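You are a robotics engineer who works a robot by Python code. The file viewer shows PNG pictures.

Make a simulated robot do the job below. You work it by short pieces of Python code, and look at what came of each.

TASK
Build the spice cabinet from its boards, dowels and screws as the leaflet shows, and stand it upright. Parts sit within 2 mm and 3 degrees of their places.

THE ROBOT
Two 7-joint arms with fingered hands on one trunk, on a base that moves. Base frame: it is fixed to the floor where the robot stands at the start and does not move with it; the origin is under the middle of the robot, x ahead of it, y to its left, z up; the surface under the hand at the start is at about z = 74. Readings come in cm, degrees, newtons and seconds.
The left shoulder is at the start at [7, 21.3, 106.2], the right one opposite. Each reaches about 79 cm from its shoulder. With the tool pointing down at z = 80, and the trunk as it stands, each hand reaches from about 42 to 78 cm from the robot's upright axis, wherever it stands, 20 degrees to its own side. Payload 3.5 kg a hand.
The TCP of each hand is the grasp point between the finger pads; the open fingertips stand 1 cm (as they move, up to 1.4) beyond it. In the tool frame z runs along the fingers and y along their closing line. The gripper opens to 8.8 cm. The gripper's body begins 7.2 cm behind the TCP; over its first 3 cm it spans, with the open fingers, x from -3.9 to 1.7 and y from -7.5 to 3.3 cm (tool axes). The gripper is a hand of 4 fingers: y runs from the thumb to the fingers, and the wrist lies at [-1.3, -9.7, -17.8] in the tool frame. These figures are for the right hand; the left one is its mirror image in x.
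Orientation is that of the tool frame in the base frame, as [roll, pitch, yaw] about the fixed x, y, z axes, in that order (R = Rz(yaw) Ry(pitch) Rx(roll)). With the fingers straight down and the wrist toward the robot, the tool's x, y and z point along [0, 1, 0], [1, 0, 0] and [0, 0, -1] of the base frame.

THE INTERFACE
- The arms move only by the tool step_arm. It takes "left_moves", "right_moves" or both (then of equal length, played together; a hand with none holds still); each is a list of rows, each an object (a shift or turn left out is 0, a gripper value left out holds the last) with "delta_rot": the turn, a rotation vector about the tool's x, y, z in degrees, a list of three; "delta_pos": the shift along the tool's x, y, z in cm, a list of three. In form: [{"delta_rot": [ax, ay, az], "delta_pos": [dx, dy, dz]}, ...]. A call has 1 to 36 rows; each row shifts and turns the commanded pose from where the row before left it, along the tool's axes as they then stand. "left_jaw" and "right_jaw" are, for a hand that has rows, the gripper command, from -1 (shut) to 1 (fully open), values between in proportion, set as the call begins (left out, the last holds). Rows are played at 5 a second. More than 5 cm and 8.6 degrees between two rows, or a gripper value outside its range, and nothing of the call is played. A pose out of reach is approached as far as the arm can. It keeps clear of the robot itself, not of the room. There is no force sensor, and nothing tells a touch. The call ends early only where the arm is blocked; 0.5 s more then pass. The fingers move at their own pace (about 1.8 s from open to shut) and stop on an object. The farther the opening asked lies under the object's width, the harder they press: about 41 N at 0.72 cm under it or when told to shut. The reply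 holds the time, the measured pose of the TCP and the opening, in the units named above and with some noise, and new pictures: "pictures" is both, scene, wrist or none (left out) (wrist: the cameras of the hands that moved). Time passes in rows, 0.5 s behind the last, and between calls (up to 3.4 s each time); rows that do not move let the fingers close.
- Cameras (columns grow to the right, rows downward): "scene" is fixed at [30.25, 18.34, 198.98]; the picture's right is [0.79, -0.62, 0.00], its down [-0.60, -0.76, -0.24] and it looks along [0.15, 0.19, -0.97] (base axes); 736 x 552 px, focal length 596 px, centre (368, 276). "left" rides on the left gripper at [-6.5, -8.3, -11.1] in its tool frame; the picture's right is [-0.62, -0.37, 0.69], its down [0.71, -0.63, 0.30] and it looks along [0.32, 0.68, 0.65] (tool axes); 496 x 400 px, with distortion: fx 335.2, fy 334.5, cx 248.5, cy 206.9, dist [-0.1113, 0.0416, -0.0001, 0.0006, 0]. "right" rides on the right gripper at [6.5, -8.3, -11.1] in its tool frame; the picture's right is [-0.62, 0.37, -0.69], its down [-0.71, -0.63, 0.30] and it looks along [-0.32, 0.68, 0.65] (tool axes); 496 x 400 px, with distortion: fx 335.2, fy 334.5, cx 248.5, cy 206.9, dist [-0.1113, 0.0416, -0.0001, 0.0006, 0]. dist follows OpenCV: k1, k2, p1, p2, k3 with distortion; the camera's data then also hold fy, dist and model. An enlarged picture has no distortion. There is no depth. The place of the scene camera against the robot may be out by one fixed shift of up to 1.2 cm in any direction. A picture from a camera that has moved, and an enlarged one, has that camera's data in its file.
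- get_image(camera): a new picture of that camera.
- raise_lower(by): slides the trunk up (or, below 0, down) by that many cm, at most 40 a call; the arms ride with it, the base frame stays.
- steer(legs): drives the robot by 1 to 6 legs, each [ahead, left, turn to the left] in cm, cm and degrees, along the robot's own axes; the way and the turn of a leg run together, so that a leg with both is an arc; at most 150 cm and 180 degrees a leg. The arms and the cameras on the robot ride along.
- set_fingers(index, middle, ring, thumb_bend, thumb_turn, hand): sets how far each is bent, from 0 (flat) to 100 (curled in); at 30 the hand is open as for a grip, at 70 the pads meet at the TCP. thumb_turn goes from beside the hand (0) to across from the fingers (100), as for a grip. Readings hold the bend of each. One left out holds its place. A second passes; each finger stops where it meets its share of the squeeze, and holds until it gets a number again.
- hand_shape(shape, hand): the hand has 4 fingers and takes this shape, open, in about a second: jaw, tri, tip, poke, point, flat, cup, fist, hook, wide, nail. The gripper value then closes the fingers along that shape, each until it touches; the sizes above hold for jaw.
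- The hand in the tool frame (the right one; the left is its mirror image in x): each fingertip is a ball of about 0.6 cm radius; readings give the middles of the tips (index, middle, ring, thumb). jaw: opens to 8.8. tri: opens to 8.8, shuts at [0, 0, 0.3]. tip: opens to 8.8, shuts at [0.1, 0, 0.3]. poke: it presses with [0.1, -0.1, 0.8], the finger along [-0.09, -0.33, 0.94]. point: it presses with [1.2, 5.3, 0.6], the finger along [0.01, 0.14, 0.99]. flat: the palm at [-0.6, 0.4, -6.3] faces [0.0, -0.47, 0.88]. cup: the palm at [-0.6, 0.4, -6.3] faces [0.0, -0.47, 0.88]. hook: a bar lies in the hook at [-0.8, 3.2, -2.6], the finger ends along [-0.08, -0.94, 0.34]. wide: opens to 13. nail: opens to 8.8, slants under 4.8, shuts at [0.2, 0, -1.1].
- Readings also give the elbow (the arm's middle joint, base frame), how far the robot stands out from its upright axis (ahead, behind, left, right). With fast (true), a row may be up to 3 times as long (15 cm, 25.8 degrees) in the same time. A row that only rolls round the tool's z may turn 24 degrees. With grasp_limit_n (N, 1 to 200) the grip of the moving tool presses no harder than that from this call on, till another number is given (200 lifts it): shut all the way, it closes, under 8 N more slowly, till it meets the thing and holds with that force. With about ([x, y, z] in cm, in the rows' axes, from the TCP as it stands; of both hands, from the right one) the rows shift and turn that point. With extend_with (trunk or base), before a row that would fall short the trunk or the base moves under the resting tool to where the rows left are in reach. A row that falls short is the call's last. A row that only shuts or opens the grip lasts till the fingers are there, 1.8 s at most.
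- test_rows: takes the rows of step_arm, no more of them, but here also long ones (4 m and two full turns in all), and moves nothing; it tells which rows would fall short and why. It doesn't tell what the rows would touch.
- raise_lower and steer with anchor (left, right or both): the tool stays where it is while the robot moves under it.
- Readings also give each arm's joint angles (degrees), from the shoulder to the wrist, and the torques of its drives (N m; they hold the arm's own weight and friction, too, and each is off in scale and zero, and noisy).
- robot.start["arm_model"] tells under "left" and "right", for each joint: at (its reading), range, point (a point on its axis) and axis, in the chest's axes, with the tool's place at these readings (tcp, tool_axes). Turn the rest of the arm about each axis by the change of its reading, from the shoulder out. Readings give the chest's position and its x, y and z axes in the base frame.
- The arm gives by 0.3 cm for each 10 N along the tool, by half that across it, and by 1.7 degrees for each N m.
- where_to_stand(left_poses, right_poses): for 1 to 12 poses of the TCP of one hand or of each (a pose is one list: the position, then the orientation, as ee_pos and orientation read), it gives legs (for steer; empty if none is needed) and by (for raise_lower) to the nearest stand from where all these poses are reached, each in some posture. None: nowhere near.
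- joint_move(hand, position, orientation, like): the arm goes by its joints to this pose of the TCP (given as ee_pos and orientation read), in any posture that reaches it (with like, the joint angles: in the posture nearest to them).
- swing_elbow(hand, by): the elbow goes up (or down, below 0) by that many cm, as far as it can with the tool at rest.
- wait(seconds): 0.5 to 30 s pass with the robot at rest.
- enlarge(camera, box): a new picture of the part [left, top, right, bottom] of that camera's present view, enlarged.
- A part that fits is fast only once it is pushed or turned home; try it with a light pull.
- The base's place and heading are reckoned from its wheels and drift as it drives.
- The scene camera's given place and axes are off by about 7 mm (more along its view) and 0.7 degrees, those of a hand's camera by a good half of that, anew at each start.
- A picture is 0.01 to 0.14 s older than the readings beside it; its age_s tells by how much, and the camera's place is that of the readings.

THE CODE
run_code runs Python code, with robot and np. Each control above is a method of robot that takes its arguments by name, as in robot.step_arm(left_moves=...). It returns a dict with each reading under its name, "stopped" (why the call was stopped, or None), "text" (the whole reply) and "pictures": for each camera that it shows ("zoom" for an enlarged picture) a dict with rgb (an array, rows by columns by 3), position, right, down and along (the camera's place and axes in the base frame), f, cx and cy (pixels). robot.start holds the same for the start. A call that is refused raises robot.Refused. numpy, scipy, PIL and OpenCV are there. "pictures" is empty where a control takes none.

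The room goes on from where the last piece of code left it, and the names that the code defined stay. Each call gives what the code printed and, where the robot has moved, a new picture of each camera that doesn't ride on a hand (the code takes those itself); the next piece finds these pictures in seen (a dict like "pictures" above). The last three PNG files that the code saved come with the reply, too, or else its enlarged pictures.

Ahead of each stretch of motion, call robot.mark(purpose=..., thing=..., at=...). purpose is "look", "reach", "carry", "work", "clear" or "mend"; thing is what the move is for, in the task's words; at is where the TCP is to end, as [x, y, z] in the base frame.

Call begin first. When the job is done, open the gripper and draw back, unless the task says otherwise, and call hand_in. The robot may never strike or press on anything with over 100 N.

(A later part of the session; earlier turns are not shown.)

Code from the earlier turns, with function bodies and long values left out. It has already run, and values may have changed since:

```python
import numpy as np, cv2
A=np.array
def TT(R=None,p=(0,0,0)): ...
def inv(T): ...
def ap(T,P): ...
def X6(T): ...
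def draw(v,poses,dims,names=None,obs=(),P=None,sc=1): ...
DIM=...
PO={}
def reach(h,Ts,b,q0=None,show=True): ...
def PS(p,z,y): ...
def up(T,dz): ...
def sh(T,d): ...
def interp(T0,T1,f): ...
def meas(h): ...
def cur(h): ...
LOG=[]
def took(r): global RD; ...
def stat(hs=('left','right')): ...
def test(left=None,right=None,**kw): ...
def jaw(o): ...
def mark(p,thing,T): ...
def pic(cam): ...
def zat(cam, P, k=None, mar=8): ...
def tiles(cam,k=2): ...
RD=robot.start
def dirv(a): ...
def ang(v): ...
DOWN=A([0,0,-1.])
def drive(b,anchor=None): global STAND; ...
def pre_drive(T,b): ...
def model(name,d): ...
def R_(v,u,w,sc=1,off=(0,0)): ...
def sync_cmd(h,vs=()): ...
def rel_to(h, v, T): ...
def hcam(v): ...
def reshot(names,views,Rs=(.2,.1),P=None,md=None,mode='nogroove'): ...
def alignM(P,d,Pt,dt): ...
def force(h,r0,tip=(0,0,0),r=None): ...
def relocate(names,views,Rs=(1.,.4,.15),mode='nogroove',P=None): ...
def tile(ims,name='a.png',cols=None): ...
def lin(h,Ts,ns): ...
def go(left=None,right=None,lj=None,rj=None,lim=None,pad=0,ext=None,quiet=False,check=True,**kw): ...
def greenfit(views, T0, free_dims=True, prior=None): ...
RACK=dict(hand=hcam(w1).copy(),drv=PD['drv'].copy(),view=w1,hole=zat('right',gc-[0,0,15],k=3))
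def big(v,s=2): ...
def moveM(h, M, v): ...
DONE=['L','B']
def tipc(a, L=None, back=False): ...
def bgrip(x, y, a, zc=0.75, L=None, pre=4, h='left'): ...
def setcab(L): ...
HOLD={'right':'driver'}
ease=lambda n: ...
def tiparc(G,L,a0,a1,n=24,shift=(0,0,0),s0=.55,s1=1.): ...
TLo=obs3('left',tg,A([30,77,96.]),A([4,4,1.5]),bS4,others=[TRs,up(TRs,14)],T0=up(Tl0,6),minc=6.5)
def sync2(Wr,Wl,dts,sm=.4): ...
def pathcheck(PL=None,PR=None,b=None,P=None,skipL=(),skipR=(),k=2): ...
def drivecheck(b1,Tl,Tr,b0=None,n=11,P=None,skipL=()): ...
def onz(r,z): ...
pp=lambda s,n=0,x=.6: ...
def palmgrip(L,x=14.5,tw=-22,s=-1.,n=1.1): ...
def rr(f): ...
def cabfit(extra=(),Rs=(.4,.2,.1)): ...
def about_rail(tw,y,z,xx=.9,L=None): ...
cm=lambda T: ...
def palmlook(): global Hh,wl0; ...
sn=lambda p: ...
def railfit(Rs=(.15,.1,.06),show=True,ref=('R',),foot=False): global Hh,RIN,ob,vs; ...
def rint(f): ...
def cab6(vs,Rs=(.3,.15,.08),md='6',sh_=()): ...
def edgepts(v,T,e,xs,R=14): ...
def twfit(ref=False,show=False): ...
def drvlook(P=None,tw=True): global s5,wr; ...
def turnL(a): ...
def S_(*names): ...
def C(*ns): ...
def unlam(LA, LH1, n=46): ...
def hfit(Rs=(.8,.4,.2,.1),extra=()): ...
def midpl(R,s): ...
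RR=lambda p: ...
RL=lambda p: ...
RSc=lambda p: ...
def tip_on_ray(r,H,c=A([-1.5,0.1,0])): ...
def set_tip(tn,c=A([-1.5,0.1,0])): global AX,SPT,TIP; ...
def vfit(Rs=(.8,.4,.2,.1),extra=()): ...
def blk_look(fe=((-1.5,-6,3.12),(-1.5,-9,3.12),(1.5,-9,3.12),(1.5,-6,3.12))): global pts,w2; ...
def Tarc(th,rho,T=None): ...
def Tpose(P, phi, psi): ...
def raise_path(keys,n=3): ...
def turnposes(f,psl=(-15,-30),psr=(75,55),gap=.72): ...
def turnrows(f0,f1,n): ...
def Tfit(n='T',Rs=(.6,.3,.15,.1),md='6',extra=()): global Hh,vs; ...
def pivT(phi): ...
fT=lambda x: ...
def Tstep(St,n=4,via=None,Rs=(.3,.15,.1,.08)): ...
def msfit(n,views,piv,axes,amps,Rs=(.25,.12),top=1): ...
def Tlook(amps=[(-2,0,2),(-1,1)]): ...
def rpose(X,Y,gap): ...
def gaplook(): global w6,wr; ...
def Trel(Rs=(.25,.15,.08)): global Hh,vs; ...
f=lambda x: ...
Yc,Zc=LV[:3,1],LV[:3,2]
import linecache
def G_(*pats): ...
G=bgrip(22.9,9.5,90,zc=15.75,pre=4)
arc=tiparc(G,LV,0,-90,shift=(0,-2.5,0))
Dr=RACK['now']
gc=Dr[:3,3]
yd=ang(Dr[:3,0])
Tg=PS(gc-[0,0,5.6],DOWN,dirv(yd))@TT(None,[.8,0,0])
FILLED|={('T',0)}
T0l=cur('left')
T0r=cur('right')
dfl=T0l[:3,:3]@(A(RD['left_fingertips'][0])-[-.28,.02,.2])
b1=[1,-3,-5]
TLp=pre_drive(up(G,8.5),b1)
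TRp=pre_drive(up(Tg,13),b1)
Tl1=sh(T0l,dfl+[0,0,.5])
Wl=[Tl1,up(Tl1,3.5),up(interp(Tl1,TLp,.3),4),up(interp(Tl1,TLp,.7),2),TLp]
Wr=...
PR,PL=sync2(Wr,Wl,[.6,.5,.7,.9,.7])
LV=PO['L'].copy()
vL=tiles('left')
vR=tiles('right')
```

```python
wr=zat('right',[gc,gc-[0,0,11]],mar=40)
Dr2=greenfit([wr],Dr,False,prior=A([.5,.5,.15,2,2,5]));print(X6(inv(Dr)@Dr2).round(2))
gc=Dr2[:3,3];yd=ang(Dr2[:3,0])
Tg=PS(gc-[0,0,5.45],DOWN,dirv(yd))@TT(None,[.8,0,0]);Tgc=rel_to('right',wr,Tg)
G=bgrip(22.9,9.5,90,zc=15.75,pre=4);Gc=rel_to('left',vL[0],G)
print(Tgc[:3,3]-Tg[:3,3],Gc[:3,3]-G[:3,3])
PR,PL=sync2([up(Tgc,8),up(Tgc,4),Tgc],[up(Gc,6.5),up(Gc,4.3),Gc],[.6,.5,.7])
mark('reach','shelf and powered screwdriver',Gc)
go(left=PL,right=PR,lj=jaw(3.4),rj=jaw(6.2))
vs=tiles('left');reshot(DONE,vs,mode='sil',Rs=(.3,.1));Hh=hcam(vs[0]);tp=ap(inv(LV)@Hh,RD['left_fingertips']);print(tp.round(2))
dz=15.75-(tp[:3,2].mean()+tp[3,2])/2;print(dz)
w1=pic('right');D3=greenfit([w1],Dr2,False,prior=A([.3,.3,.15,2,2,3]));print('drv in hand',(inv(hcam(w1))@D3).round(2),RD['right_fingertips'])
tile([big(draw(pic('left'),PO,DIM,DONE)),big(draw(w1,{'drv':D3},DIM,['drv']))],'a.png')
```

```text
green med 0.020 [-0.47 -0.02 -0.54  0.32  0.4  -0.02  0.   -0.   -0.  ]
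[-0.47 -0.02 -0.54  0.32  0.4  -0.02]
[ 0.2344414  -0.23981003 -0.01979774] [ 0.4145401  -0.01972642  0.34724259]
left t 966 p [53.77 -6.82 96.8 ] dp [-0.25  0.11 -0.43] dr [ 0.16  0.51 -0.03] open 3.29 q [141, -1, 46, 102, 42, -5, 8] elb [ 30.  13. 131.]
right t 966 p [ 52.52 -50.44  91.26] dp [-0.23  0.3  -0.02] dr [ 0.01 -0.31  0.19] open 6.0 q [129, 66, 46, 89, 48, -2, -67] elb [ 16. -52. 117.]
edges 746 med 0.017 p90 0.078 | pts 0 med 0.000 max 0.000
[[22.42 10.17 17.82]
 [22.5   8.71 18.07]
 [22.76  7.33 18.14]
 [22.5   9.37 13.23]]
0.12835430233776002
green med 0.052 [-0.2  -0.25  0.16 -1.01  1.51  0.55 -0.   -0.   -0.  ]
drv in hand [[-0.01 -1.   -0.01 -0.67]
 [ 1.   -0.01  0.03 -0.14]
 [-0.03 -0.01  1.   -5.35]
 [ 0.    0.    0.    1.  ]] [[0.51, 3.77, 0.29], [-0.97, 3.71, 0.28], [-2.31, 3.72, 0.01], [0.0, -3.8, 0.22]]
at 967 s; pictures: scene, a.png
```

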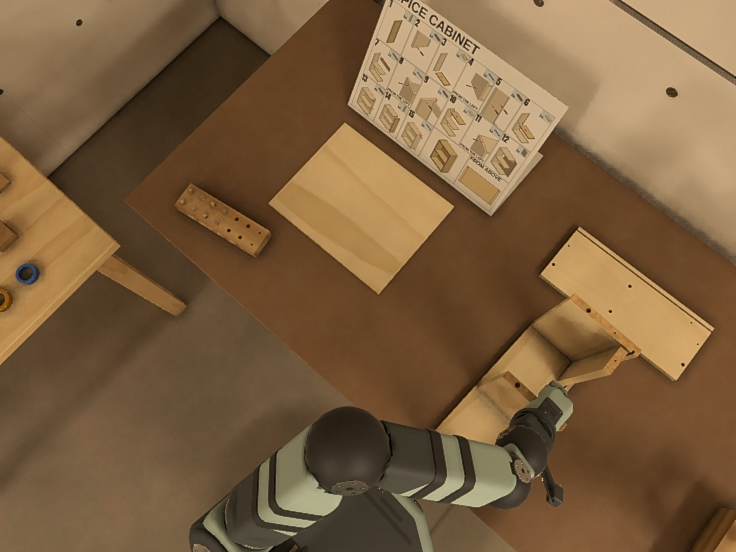

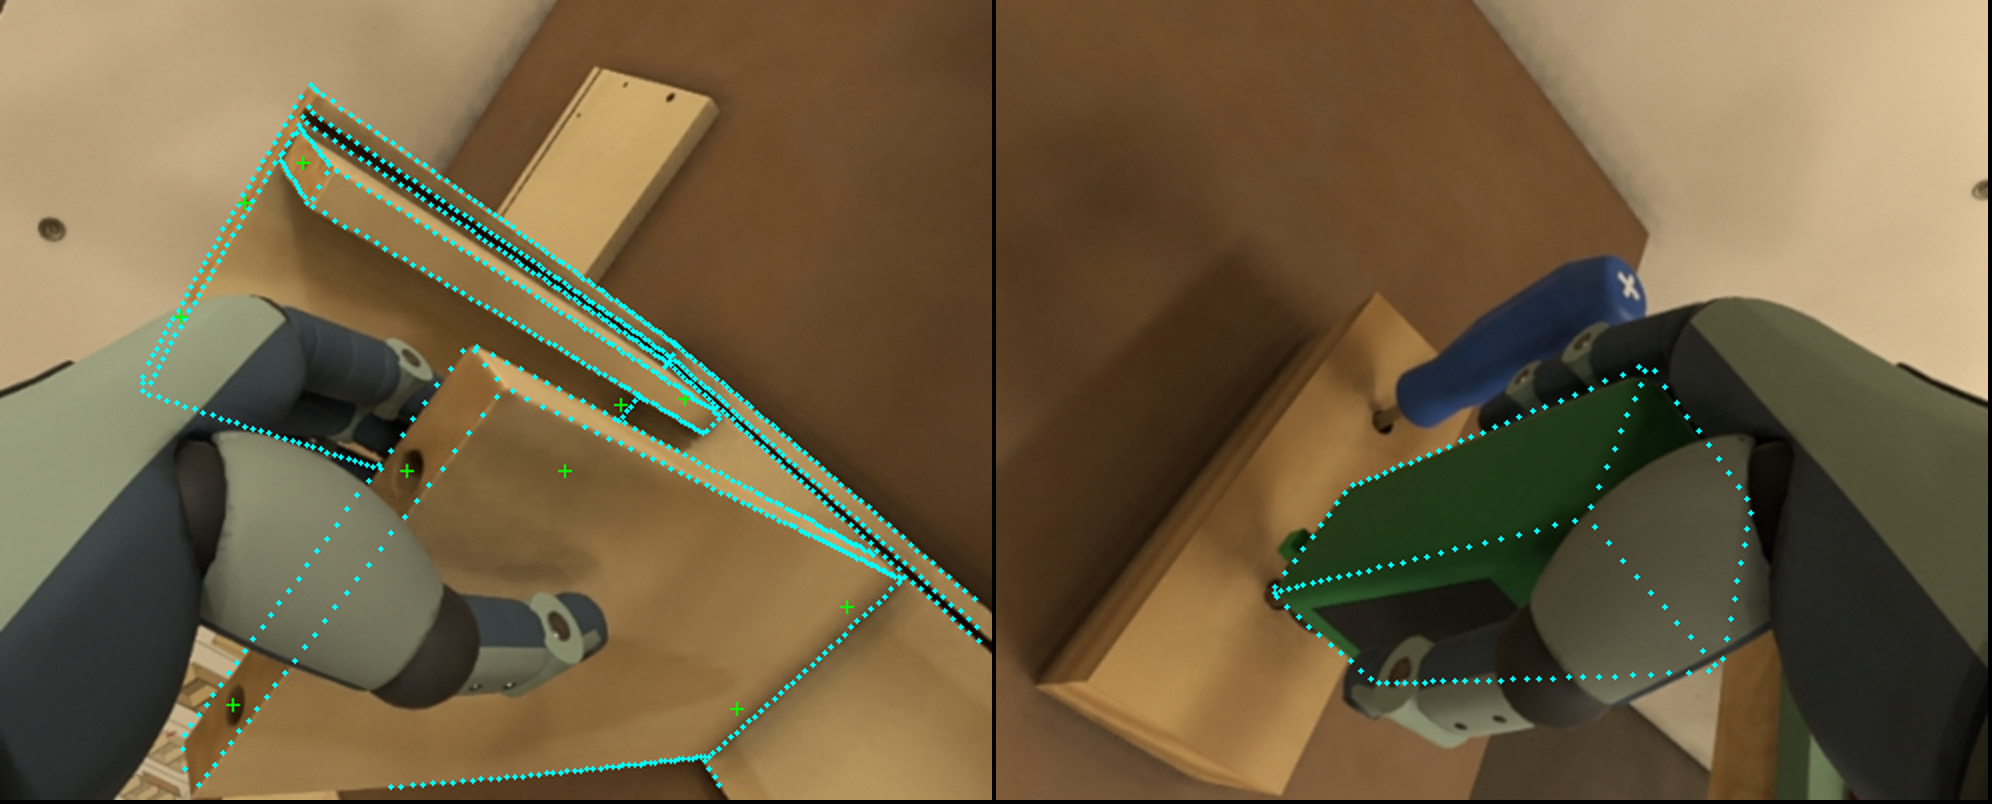

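```python
print((inv(RACK['hand'])@RACK['drv2']).round(2));S_('grip')
Tr=cur('right')@TT(None,[.15,-.12,.05])
go(right=lin('right',[Tr],[1]),rj=-1,lim=200,pad=7,quiet=True)
go(left=lin('left',[sh(cur('left'),LV[:3,2]*dz+[0,0,.2])],[1]),lj=-1,lim=28,pad=5,quiet=True);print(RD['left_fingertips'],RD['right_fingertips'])
w1=pic('right');D3=greenfit([w1],D3,False,prior=A([.3,.3,.15,2,2,3]));Dh=inv(hcam(w1))@D3;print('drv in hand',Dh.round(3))
s=hfit(Rs=(.3,.1));LV=PO['L'].copy()
tile([big(draw(pic('left'),PO,DIM,DONE)),big(w1)],'a.png');tile([big(RACK['view'])],'b.png')
```

```text
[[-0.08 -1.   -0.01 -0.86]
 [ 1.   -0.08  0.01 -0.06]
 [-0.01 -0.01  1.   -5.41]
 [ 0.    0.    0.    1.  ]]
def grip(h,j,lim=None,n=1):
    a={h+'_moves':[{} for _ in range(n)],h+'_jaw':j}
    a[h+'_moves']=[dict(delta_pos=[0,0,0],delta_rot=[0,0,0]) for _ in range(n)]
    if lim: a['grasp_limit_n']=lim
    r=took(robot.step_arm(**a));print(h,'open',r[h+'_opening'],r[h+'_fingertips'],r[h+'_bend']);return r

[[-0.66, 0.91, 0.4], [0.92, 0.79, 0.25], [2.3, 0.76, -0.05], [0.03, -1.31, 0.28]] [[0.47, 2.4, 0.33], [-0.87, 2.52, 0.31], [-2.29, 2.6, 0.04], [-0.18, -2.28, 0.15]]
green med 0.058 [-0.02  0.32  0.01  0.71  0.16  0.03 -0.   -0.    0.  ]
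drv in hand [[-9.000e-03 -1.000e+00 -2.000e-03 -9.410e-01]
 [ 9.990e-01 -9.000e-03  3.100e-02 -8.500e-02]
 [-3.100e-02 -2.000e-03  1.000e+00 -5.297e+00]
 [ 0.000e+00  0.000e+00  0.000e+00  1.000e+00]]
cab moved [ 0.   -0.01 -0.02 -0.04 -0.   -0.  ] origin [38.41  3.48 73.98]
at 970 s; pictures: scene, a.png, b.png
```

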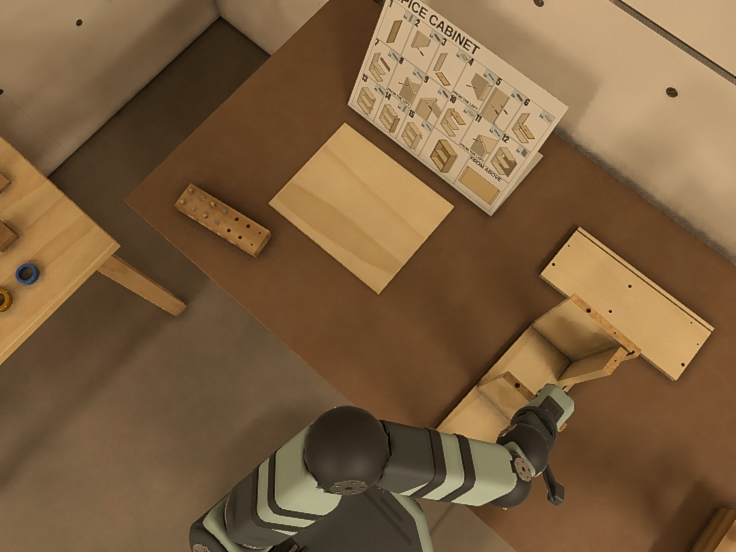

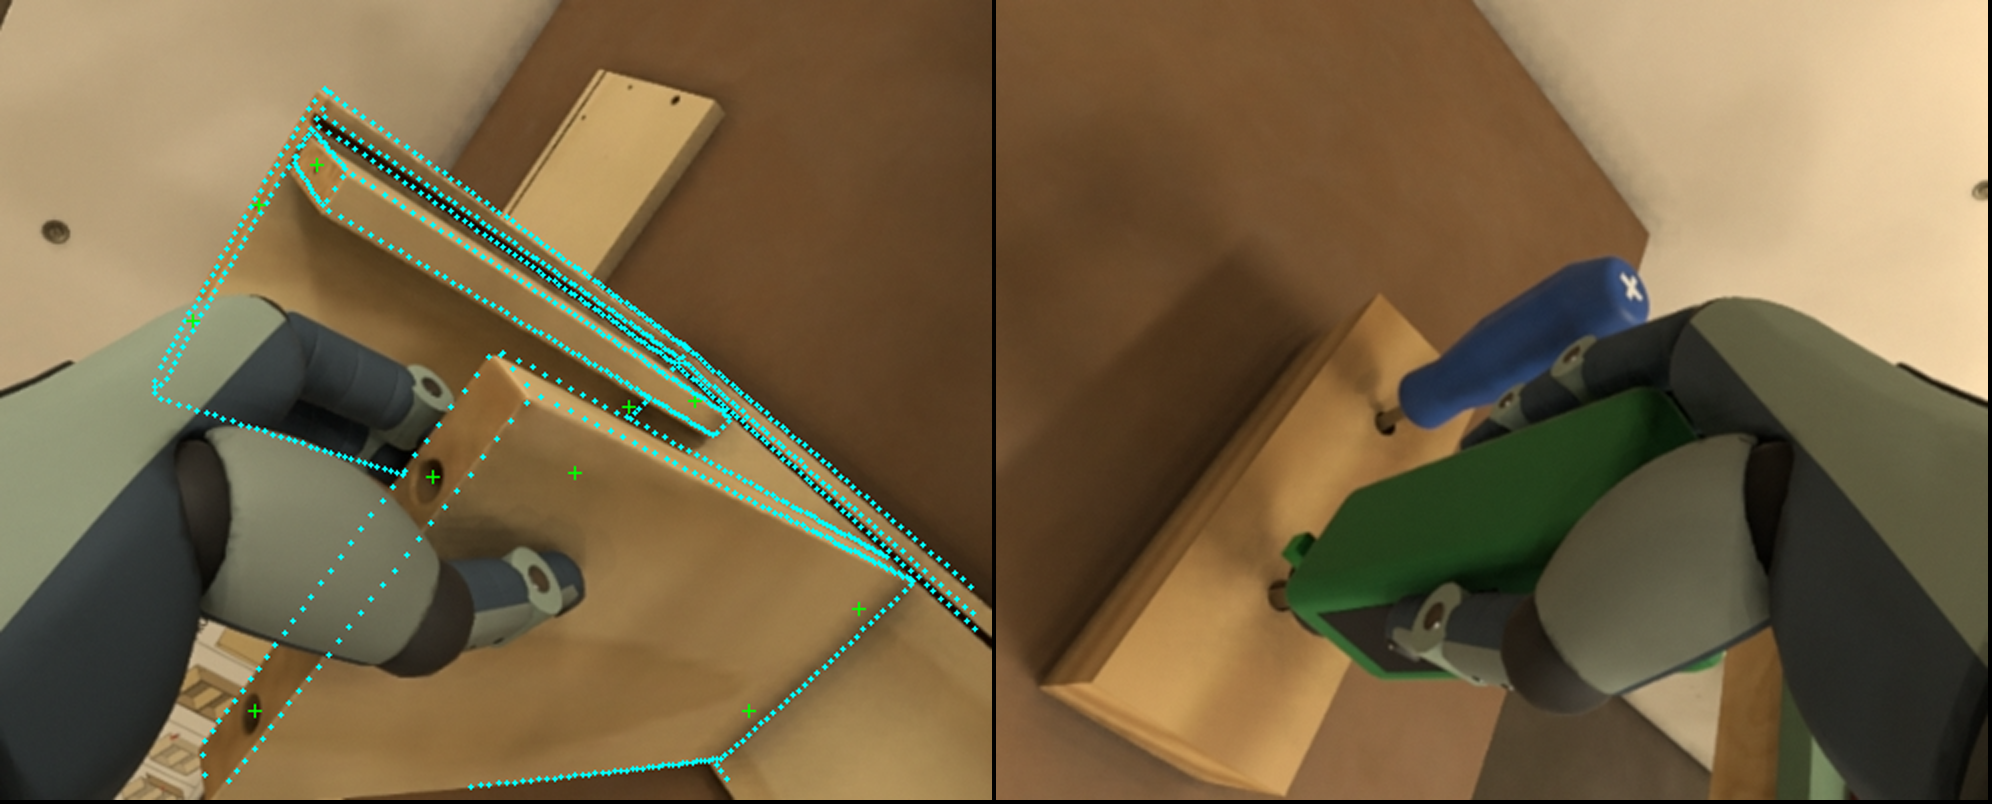

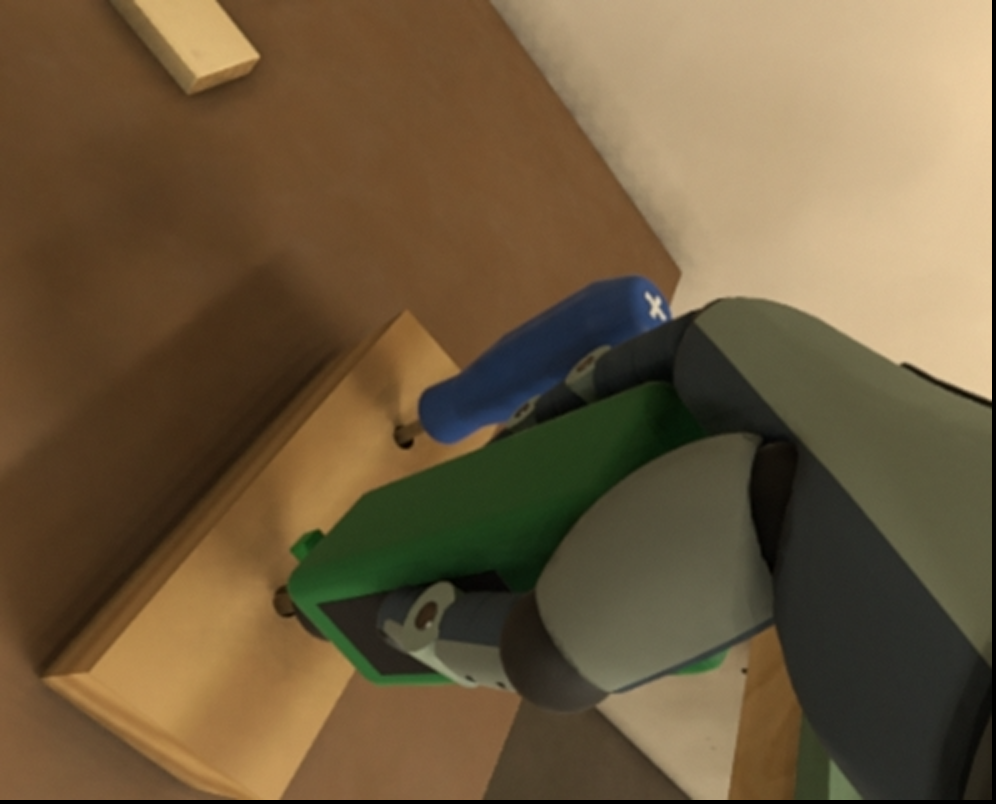

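```python
RACK['hand2']=hcam(w1).copy();RACK['view2']=w1;RACK['Dh2']=Dh.copy()
TIP=A([-.85,0.,16.4]);AX=A([0,0,1.]);SPT=TIP+AX*3.15
Gc=cur('left');arc=tiparc(Gc,LV,0,-90,n=26,shift=(0,-2.5,0));LH=sh(tipc(-90,LV)@LV,[0,-2.5,0])
T0r=cur('right');PR=A([up(T0r,10.5*f) for f in ease(14)]+[up(T0r,10.5)]*12)
pathcheck(arc,PR,skipL=DONE,k=4)
mark('work','tip the frame onto its front',arc[-1]);r0=RD
go(left=arc,right=PR,pad=1);HOLD['right']='driver'
print(RD['left_fingertips'],RD['right_fingertips'],force('left',r0))
setcab(LH);s=hfit(Rs=(1.,.5,.2,.1));LH=PO['L'].copy()
wr=zat('right',ap(meas('right'),TIP)+[0,0,1],k=5)
tile([big(draw(pic('left'),PO,DIM,DONE)),draw(s,PO,DIM,DONE,sc=1.35)],'a.png');tile([big(draw(wr,PO,DIM,[],P=ap(hcam(wr),TIP)))],'b.png')
```

```text
margin L [27, 30, 30, 32, 46, 41, 33, 33]
margin R [33, 29, 25, 23, 23, 23, 23, 23]
world L [22, 23, 24, 21, 16, 7, 2, 1]
world R [-3, -2, 0, 3, 3, 3, 3, 3]
pair [26, 31, 41, 55, 57, 57, 56, 56]
left t 976 p [55.53 23.81 83.31] dp [-0.53  0.37 -0.17] dr [ 0.22 -0.12 -0.14] open 0.39 q [49, 55, 75, 48, -69, -47, 16] elb [26. 39. 96.]
right t 976 p [ 52.45 -50.38 101.84] dp [-0.19  0.21  0.11] dr [ 0.   -0.41  0.29] open 2.49 q [140, 61, 50, 83, 62, -10, -69] elb [ 16. -50. 121.]
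[[-0.39, 0.79, 0.37], [0.92, 0.79, 0.25], [2.39, 0.66, -0.04], [0.03, -1.31, 0.28]] [[0.64, 1.37, 0.23], [-1.32, 2.79, 0.39], [-2.38, 2.66, 0.01], [-0.21, -1.8, 0.16]] [-3.3 -0.7  1. ]
cab moved [0.33 0.   0.23 0.   1.15 0.  ] origin [38.66  1.3  73.98]
at 976 s; pictures: scene, a.png, b.png
```

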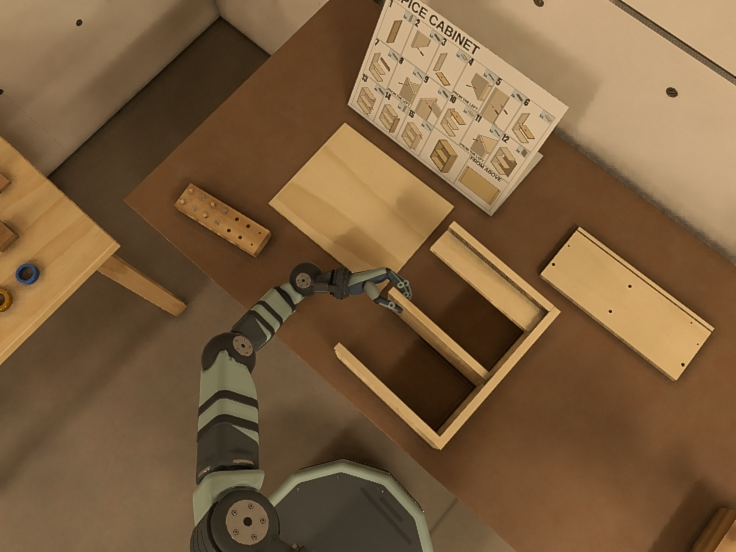

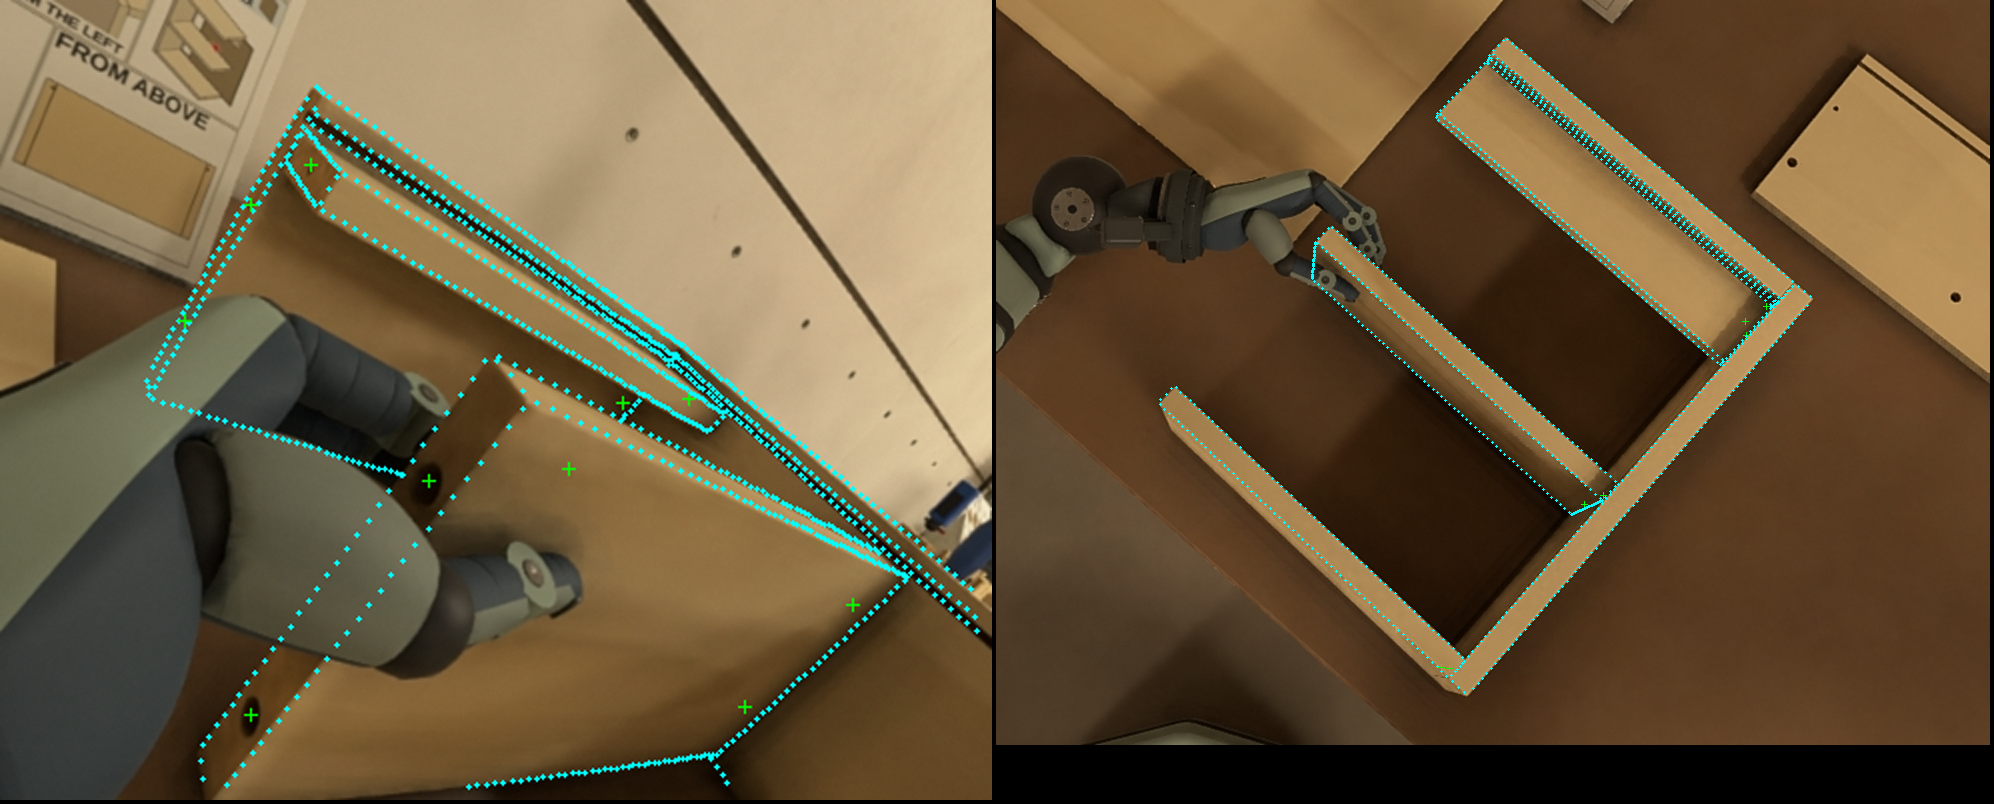

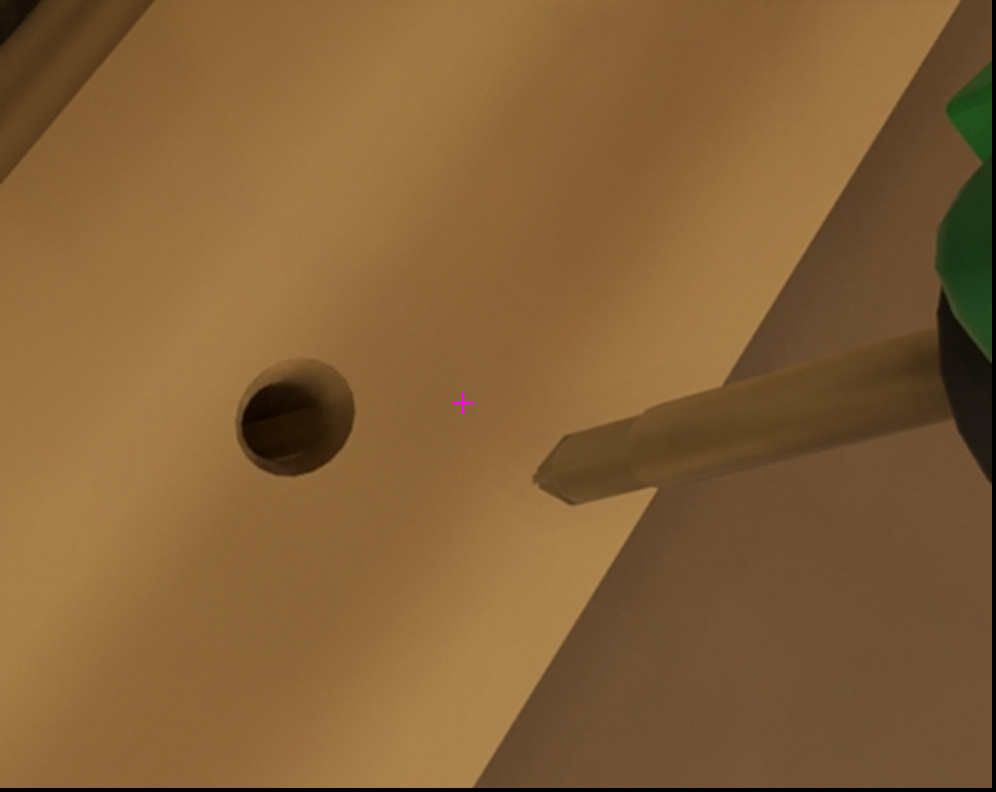

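```python
w2=pic('right');D4=greenfit([w2],hcam(w2)@Dh,False,prior=A([.8,.8,.3,6,6,15]));print((inv(hcam(w2))@D4).round(3),X6(inv(Dh)@inv(hcam(w2))@D4).round(2))
took(robot.wait(seconds=.5)) if False else None
print(RD['right_fingertips'],RD['right_bend'],RD['right_opening'])
tile([big(w1),big(draw(w2,{'drv':D4},DIM,['drv']))],'a.png')
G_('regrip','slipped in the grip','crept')
```

```text
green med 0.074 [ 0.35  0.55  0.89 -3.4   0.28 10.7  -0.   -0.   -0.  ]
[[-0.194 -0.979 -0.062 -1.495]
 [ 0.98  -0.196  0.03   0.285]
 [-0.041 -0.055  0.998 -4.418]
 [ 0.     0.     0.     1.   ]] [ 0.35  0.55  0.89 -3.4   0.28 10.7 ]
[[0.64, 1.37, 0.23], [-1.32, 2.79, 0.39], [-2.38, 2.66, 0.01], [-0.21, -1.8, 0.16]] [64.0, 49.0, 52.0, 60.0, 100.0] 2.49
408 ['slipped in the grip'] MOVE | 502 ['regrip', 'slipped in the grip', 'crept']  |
at 976 s; pictures: a.png
```

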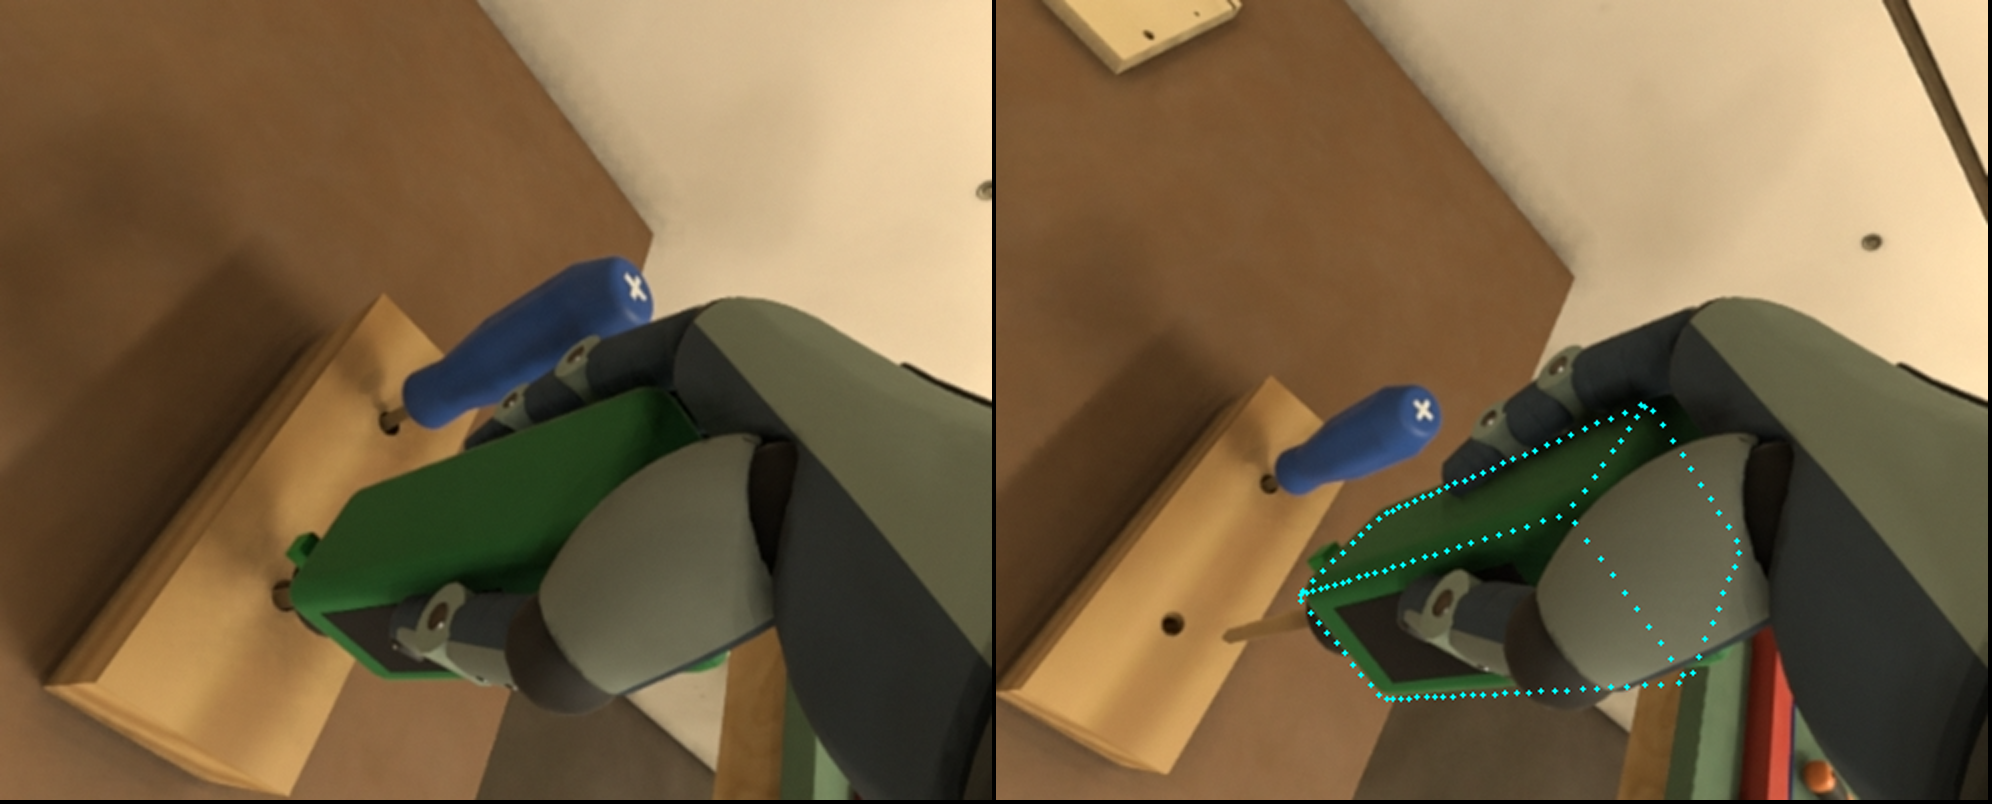

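```python
last=None
for k in LOG:
    f=A(k['right_fingertips'])
    if k['right_shape']=='jaw' and 1.0<k['right_opening']<4.6 and k['time_s']>150:
        if last is None or abs(f-last).max()>.07: print(round(k['time_s']),f[:,:2].tolist(),k['right_opening']);last=f
print([ (k['left_opening'],k['left_fingertips']) for k in LOG if k['left_shape']=='tri' and 3<k['left_opening']<4.5][:6])
```

```text
[0.59, 2.27], [-0.83, 2.43], [-2.14, 2.58], [-0.69, -2.43]] 2.73
302 [[0.15, 2.19], [-1.08, 2.42], [-2.32, 2.46], [-0.69, -2.43]] 2.77
307 [[0.59, 2.26], [-0.82, 2.43], [-2.08, 2.62], [-0.69, -2.43]] 2.73
308 [[0.65, 2.26], [-0.82, 2.43], [-2.08, 2.62], [-0.63, -2.47]] 2.73
319 [[0.47, 2.17], [-0.82, 2.43], [-2.08, 2.62], [-0.71, -2.39]] 2.71
322 [[0.8, 2.14], [-0.69, 2.4], [-2.08, 2.62], [-0.71, -2.39]] 2.72
324 [[0.74, 2.25], [-0.69, 2.4], [-2.08, 2.62], [-0.57, -2.46]] 2.72
330 [[0.59, 2.21], [-0.97, 2.41], [-2.08, 2.62], [-0.62, -2.41]] 2.72
332 [[0.49, 2.08], [-0.68, 2.46], [-2.08, 2.62], [-0.62, -2.41]] 2.74
341 [[0.43, 2.24], [-0.85, 2.4], [-2.08, 2.62], [-0.62, -2.41]] 2.75
342 [[0.43, 2.24], [-0.93, 2.44], [-2.08, 2.62], [-0.71, -2.46]] 2.75
344 [[0.43, 2.24], [-0.93, 2.44], [-2.25, 2.58], [-0.71, -2.46]] 2.75
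347 [[0.43, 2.24], [-0.93, 2.44], [-2.25, 2.58], [-0.97, -2.39]] 2.75
349 [[0.43, 2.24], [-0.93, 2.44], [-2.25, 2.58], [-0.8, -2.4]] 2.73
361 [[0.34, 2.19], [-1.16, 2.42], [-2.26, 2.65], [-0.8, -2.4]] 2.75
363 [[0.34, 2.19], [-0.96, 2.42], [-2.26, 2.65], [-0.92, -2.35]] 2.75
377 [[0.34, 2.19], [-0.96, 2.42], [-2.38, 2.59], [-0.92, -2.35]] 2.75
386 [[0.34, 2.19], [-0.96, 2.42], [-2.33, 2.59], [-0.92, -2.35]] 2.75
388 [[0.34, 2.19], [-0.96, 2.42], [-2.33, 2.59], [-0.77, -2.37]] 2.75
393 [[0.34, 2.19], [-0.96, 2.42], [-2.33, 2.59], [-0.95, -2.37]] 2.75
407 [[0.34, 2.19], [-0.96, 2.42], [-2.33, 2.59], [-0.85, -2.39]] 2.75
409 [[0.34, 2.19], [-0.96, 2.42], [-2.33, 2.59], [-0.91, -2.41]] 2.75
428 [[0.34, 2.19], [-0.96, 2.42], [-2.36, 2.65], [-1.02, -2.41]] 2.75
431 [[0.95, 1.1], [-1.14, 2.66], [-2.33, 2.74], [-0.86, -2.12]] 2.54
434 [[0.69, 0.91], [-1.19, 2.81], [-2.43, 2.91], [-1.0, -1.99]] 2.45
436 [[0.66, 0.88], [-0.89, 2.81], [-2.3, 2.92], [-1.0, -1.99]] 2.45
439 [[0.59, 0.95], [-0.89, 2.81], [-2.28, 2.79], [-0.88, -2.09]] 2.45
441 [[0.59, 0.95], [-1.09, 2.81], [-2.37, 2.69], [-0.72, -1.98]] 2.45
449 [[0.59, 0.95], [-0.89, 2.82], [-2.16, 2.84], [-0.86, -2.01]] 2.45
456 [[0.59, 0.95], [-0.89, 2.82], [-2.25, 2.78], [-0.86, -2.01]] 2.45
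460 [[0.62, 1.09], [-0.96, 2.83], [-2.14, 2.82], [-0.67, -1.94]] 2.47
467 [[0.54, 0.96], [-0.96, 2.83], [-2.14, 2.82], [-0.81, -1.84]] 2.44
473 [[0.54, 0.96], [-0.96, 2.83], [-2.14, 2.82], [-0.7, -1.95]] 2.44
478 [[0.68, 1.03], [-0.96, 2.83], [-2.14, 2.82], [-0.7, -1.95]] 2.44
482 [[0.52, 1.08], [-1.01, 2.92], [-2.14, 2.82], [-0.86, -1.9]] 2.44
486 [[0.6, 1.04], [-1.01, 2.92], [-2.14, 2.82], [-0.86, -1.9]] 2.44
492 [[0.61, 2.26], [-0.86, 2.16], [-2.31, 2.19], [0.1, -2.51]] 2.67
496 [[0.61, 2.26], [-0.89, 2.31], [-2.17, 2.25], [-0.15, -2.55]] 2.63
498 [[0.61, 2.26], [-0.95, 2.28], [-2.28, 2.29], [-0.15, -2.55]] 2.61
500 [[0.61, 2.26], [-0.92, 2.26], [-2.35, 2.22], [0.07, -2.49]] 2.6
504 [[0.41, 2.22], [-0.88, 2.3], [-2.16, 2.32], [-0.4, -2.63]] 2.54
505 [[0.41, 2.22], [-0.84, 2.2], [-2.3, 2.24], [-0.18, -2.61]] 2.53
510 [[0.27, 2.23], [-1.05, 2.2], [-2.4, 2.31], [-0.29, -2.49]] 2.55
514 [[0.27, 2.23], [-0.9, 2.17], [-2.3, 2.34], [-0.2, -2.57]] 2.56
516 [[0.27, 2.23], [-0.89, 2.16], [-2.35, 2.14], [0.0, -2.54]] 2.55
520 [[0.27, 2.23], [-0.92, 2.23], [-2.28, 2.32], [-0.22, -2.51]] 2.55
522 [[0.27, 2.23], [-0.92, 2.23], [-2.36, 2.18], [-0.22, -2.51]] 2.55
524 [[0.27, 2.23], [-1.08, 2.18], [-2.36, 2.18], [-0.13, -2.54]] 2.55
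526 [[0.42, 2.16], [-1.08, 2.18], [-2.36, 2.18], [-0.13, -2.54]] 2.56
528 [[0.42, 2.16], [-0.99, 2.19], [-2.36, 2.3], [-0.31, -2.48]] 2.55
530 [[0.42, 2.16], [-1.05, 2.13], [-2.34, 2.14], [-0.11, -2.48]] 2.56
540 [[0.3, 2.2], [-1.05, 2.13], [-2.43, 2.12], [-0.04, -2.51]] 2.63
541 [[0.3, 2.2], [-1.02, 2.19], [-2.57, 2.21], [-0.08, -2.48]] 2.63
543 [[0.3, 2.2], [-0.99, 2.25], [-2.41, 2.34], [-0.33, -2.47]] 2.64
544 [[0.6, 2.16], [-0.89, 2.26], [-2.41, 2.34], [-0.26, -2.55]] 2.58
546 [[0.49, 2.13], [-0.95, 2.17], [-2.48, 2.17], [0.02, -2.46]] 2.63
547 [[0.39, 2.2], [-0.95, 2.17], [-2.48, 2.17], [0.07, -2.45]] 2.63
548 [[0.39, 2.2], [-0.95, 2.17], [-2.48, 2.17], [-0.01, -2.55]] 2.64
550 [[0.39, 2.2], [-0.95, 2.17], [-2.48, 2.17], [-0.15, -2.55]] 2.63
554 [[0.39, 2.2], [-0.95, 2.17], [-2.48, 2.17], [0.04, -2.5]] 2.63
557 [[0.39, 2.2], [-0.98, 2.23], [-2.48, 2.17], [-0.25, -2.47]] 2.59
559 [[0.39, 2.2], [-0.98, 2.23], [-2.48, 2.17], [-0.13, -2.47]] 2.59
563 [[0.31, 2.17], [-1.12, 2.24], [-2.4, 2.07], [0.0, -2.49]] 2.6
564 [[0.36, 2.21], [-1.12, 2.24], [-2.4, 2.07], [0.0, -2.59]] 2.57
566 [[0.81, 2.21], [-1.03, 2.38], [-2.34, 2.36], [-0.15, -2.49]] 2.63
570 [[0.51, 2.2], [-0.99, 2.21], [-2.27, 2.21], [0.11, -2.64]] 2.59
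574 [[0.36, 2.18], [-0.99, 2.21], [-2.26, 2.28], [-0.09, -2.54]] 2.66
583 [[0.57, 2.34], [-0.95, 2.21], [-2.37, 2.18], [0.01, -2.49]] 2.67
584 [[0.32, 2.32], [-0.99, 2.27], [-2.23, 2.29], [-0.13, -2.49]] 2.67
586 [[0.32, 2.32], [-0.99, 2.27], [-2.32, 2.41], [-0.29, -2.55]] 2.68
590 [[0.32, 2.32], [-1.1, 2.27], [-2.38, 2.43], [-0.29, -2.55]] 2.68
595 [[0.55, 2.36], [-0.98, 2.33], [-2.38, 2.43], [-0.29, -2.55]] 2.65
598 [[0.79, 2.3], [-0.98, 2.33], [-2.4, 2.23], [0.12, -2.44]] 2.67
601 [[0.54, 2.2], [-0.84, 2.25], [-2.42, 2.43], [-0.26, -2.43]] 2.57
602 [[0.54, 2.2], [-0.84, 2.25], [-2.42, 2.43], [-0.15, -2.49]] 2.56
604 [[0.54, 2.2], [-0.84, 2.25], [-2.44, 2.35], [-0.15, -2.49]] 2.56
612 [[0.54, 2.2], [-0.99, 2.15], [-2.31, 2.26], [-0.22, -2.62]] 2.53
615 [[0.42, 2.21], [-0.99, 2.15], [-2.35, 2.2], [-0.22, -2.62]] 2.52
621 [[0.54, 2.13], [-0.88, 2.21], [-2.38, 2.29], [-0.28, -2.55]] 2.53
625 [[0.44, 2.21], [-0.96, 2.14], [-2.4, 2.21], [-0.24, -2.65]] 2.52
643 [[0.44, 2.21], [-0.96, 2.14], [-2.4, 2.21], [-0.21, -2.49]] 2.53
648 [[0.44, 2.21], [-0.92, 2.22], [-2.43, 2.26], [-0.21, -2.49]] 2.53
656 [[0.44, 2.21], [-1.06, 2.29], [-2.35, 2.21], [-0.21, -2.61]] 2.54
658 [[0.44, 2.21], [-0.94, 2.16], [-2.35, 2.21], [-0.18, -2.51]] 2.54
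660 [[0.72, 2.18], [-0.81, 2.3], [-2.25, 2.55], [-0.41, -2.59]] 2.57
668 [[0.93, 2.19], [-0.84, 2.42], [-2.3, 2.59], [-0.23, -2.5]] 2.7
681 [[0.55, 2.22], [-1.02, 2.3], [-2.4, 2.53], [-0.53, -2.45]] 2.66
691 [[0.46, 2.18], [-1.02, 2.32], [-2.49, 2.41], [-0.52, -2.53]] 2.56
697 [[0.74, 2.15], [-1.07, 2.21], [-2.49, 2.41], [-0.4, -2.39]] 2.6
698 [[1.13, 2.18], [-1.07, 2.21], [-2.36, 2.3], [-0.3, -2.69]] 2.54
700 [[1.13, 2.18], [-0.94, 2.26], [-2.36, 2.3], [-0.3, -2.69]] 2.55
702 [[0.87, 2.25], [-0.84, 2.3], [-2.36, 2.3], [-0.23, -2.49]] 2.6
708 [[0.59, 2.06], [-0.84, 2.3], [-2.4, 2.37], [-0.48, -2.5]] 2.56
709 [[0.76, 2.18], [-0.95, 2.24], [-2.36, 2.33], [-0.23, -2.59]] 2.58
711 [[0.81, 2.1], [-0.94, 2.22], [-2.36, 2.33], [-0.32, -2.57]] 2.57
715 [[0.31, 2.16], [-1.01, 2.2], [-2.5, 2.33], [-0.38, -2.56]] 2.57
717 [[0.73, 1.92], [-0.9, 2.27], [-2.37, 2.59], [-0.91, -2.5]] 2.59
718 [[0.47, 2.08], [-0.98, 2.26], [-2.49, 2.59], [-0.72, -2.56]] 2.61
721 [[0.47, 2.08], [-0.98, 2.26], [-2.49, 2.52], [-0.4, -2.51]] 2.64
724 [[0.69, 2.15], [-1.1, 2.18], [-2.48, 2.39], [-0.43, -2.6]] 2.61
727 [[0.74, 2.09], [-0.93, 2.4], [-2.36, 2.57], [-0.62, -2.5]] 2.6
731 [[0.77, 1.99], [-0.88, 2.4], [-2.34, 2.72], [-0.74, -2.44]] 2.56
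733 [[0.77, 1.99], [-0.88, 2.4], [-2.34, 2.72], [-0.81, -2.55]] 2.54
735 [[0.82, 2.14], [-0.88, 2.4], [-2.26, 2.63], [-0.68, -2.5]] 2.53
740 [[0.63, 2.1], [-0.88, 2.4], [-2.3, 2.71], [-0.77, -2.47]] 2.52
744 [[0.63, 2.1], [-1.0, 2.35], [-2.35, 2.65], [-0.77, -2.47]] 2.53
746 [[0.55, 2.15], [-1.0, 2.35], [-2.47, 2.64], [-0.92, -2.53]] 2.53
756 [[0.55, 2.15], [-1.0, 2.35], [-2.47, 2.64], [-1.01, -2.49]] 2.53
763 [[0.55, 2.15], [-1.12, 2.44], [-2.54, 2.71], [-1.01, -2.49]] 2.55
768 [[0.87, 1.18], [-1.33, 2.62], [-2.76, 2.75], [-1.09, -2.34]] 2.41
772 [[0.69, 1.17], [-1.15, 2.5], [-2.49, 2.59], [-1.09, -2.34]] 2.41
773 [[0.76, 1.27], [-1.15, 2.5], [-2.49, 2.59], [-0.88, -2.3]] 2.34
835 [[0.49, 1.65], [-0.86, 1.55], [-2.32, 1.68], [-0.03, -1.65]] 1.91
968 [[0.03, 2.54], [-1.05, 2.41], [-2.41, 2.27], [0.41, -2.18]] 2.96
970 [[0.47, 2.4], [-0.87, 2.52], [-2.29, 2.6], [-0.18, -2.28]] 2.84
976 [[0.64, 1.37], [-1.32, 2.79], [-2.38, 2.66], [-0.21, -1.8]] 2.49
[]
at 976 s; pictures: none, as the robot has not moved
```

```python
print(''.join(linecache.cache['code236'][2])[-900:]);S_('obs3')
H=hcam(wr);set_tip(tip_on_ray(R_(wr,533,479,2),H,c=A([-1.,.3,0])),c=A([-1.,.3,0]))
RH=onz(R_(wr,296,417,2),81.1);print(RH,ap(H,TIP),RACK['hand2'][:3,3],ap(RACK['hand2'],[-.9,0,9]))
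print(TLo.round(2),PO['blk'].round(2))
```

```text
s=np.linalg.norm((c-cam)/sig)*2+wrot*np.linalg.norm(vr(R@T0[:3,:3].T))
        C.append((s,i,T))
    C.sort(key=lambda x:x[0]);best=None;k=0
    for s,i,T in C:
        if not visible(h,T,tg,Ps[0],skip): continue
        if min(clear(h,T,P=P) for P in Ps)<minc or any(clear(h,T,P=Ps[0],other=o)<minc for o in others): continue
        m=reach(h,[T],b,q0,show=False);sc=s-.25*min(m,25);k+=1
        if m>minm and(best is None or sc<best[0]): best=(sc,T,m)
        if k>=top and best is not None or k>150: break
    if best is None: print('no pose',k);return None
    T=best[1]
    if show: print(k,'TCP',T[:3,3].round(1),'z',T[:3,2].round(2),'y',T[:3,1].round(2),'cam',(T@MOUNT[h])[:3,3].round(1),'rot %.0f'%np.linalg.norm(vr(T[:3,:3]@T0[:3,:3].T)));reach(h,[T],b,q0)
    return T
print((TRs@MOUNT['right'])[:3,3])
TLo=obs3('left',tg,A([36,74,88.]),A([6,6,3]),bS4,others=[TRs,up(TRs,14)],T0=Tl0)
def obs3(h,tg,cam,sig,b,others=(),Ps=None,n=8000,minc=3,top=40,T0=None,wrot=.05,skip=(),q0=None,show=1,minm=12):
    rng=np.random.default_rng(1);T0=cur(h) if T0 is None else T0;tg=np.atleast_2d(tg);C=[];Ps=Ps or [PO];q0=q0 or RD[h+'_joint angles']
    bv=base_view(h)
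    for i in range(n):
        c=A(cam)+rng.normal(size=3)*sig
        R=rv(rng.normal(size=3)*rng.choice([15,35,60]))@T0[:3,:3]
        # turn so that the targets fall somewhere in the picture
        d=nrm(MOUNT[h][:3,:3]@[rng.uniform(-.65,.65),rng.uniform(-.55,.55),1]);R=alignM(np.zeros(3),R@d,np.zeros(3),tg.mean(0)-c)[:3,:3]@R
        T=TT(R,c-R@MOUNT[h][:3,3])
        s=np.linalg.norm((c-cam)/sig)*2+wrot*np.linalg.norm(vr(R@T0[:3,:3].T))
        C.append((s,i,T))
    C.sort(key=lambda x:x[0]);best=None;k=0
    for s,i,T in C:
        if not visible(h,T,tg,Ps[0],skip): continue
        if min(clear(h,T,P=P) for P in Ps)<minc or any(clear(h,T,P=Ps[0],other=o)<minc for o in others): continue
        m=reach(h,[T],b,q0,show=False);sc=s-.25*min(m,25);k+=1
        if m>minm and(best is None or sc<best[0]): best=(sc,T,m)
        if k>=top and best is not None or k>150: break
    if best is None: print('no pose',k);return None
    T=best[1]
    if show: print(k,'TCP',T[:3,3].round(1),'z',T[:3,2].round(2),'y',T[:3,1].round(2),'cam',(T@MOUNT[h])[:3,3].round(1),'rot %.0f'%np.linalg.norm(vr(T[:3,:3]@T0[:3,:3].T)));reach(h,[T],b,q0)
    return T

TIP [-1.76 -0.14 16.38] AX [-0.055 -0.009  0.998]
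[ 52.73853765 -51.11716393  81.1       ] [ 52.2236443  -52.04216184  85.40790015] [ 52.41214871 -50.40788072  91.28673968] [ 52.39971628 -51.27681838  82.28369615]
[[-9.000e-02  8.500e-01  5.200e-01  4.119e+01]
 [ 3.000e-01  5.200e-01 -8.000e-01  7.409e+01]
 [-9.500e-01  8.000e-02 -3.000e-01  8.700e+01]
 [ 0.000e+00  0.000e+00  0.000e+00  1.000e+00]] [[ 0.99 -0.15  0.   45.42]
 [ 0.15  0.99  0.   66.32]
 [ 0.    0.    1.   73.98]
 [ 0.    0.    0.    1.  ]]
at 976 s; pictures: none, as the robot has not moved
```

```python
T1=moveM('right',alignM(ap(H,TIP),H[:3,:3]@AX,RH+[0,0,.7],DOWN),wr)
T0l=cur('left');Xc=LH[:3,0]
PL=A([T0l]*3+list(lin('left',[sh(T0l,Xc*2+[0,0,.5]),sh(T0l,Xc*6+[0,0,2.5])],[3,3])))
PR=lin('right',[up(T1,1.8),T1],[5,4]);pathcheck(PL,PR,skipL=('S',),k=2)
mark('mend','powered screwdriver (rolled in the grip) back into its rack',up(T1,-7.3))
go(left=PL,right=PR,lj=jaw(5.0))
wr=zat('right',[RH,RH+[0,0,3]],k=5);H=hcam(wr);tile([big(draw(wr,PO,DIM,[],P=A([RH,ap(H,TIP),ap(H,TIP)-[0,0,.7]])))],'a.png');print(RD['right_fingertips'],ap(H,TIP)-RH)
```

```text
margin L [33, 33, 32, 31, 31]
margin R [23, 24, 25, 26, 27]
world L [1, 1, 2, 3, 4]
world R [-3, -3, -3, -3, -3]
pair [56, 56, 56, 56, 56]
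left t 979 p [55.92 29.73 85.8 ] dp [-0.37  0.29 -0.18] dr [ 0.28  0.28 -0.14] open 4.9 q [41, 54, 99, 36, -66, -66, 22] elb [25. 39. 95.]
right t 979 p [ 52.81 -50.41  98.3 ] dp [-0.21  0.14  0.11] dr [-0.09 -0.3   0.51] open 2.49 q [135, 63, 50, 83, 56, -10, -68] elb [ 16. -51. 119.]
[[0.64, 1.37, 0.23], [-1.32, 2.79, 0.39], [-2.38, 2.66, 0.01], [-0.12, -1.8, 0.06]] [-0.16882795 -0.1917256   0.6159246 ]
at 979 s; pictures: scene, a.png
```

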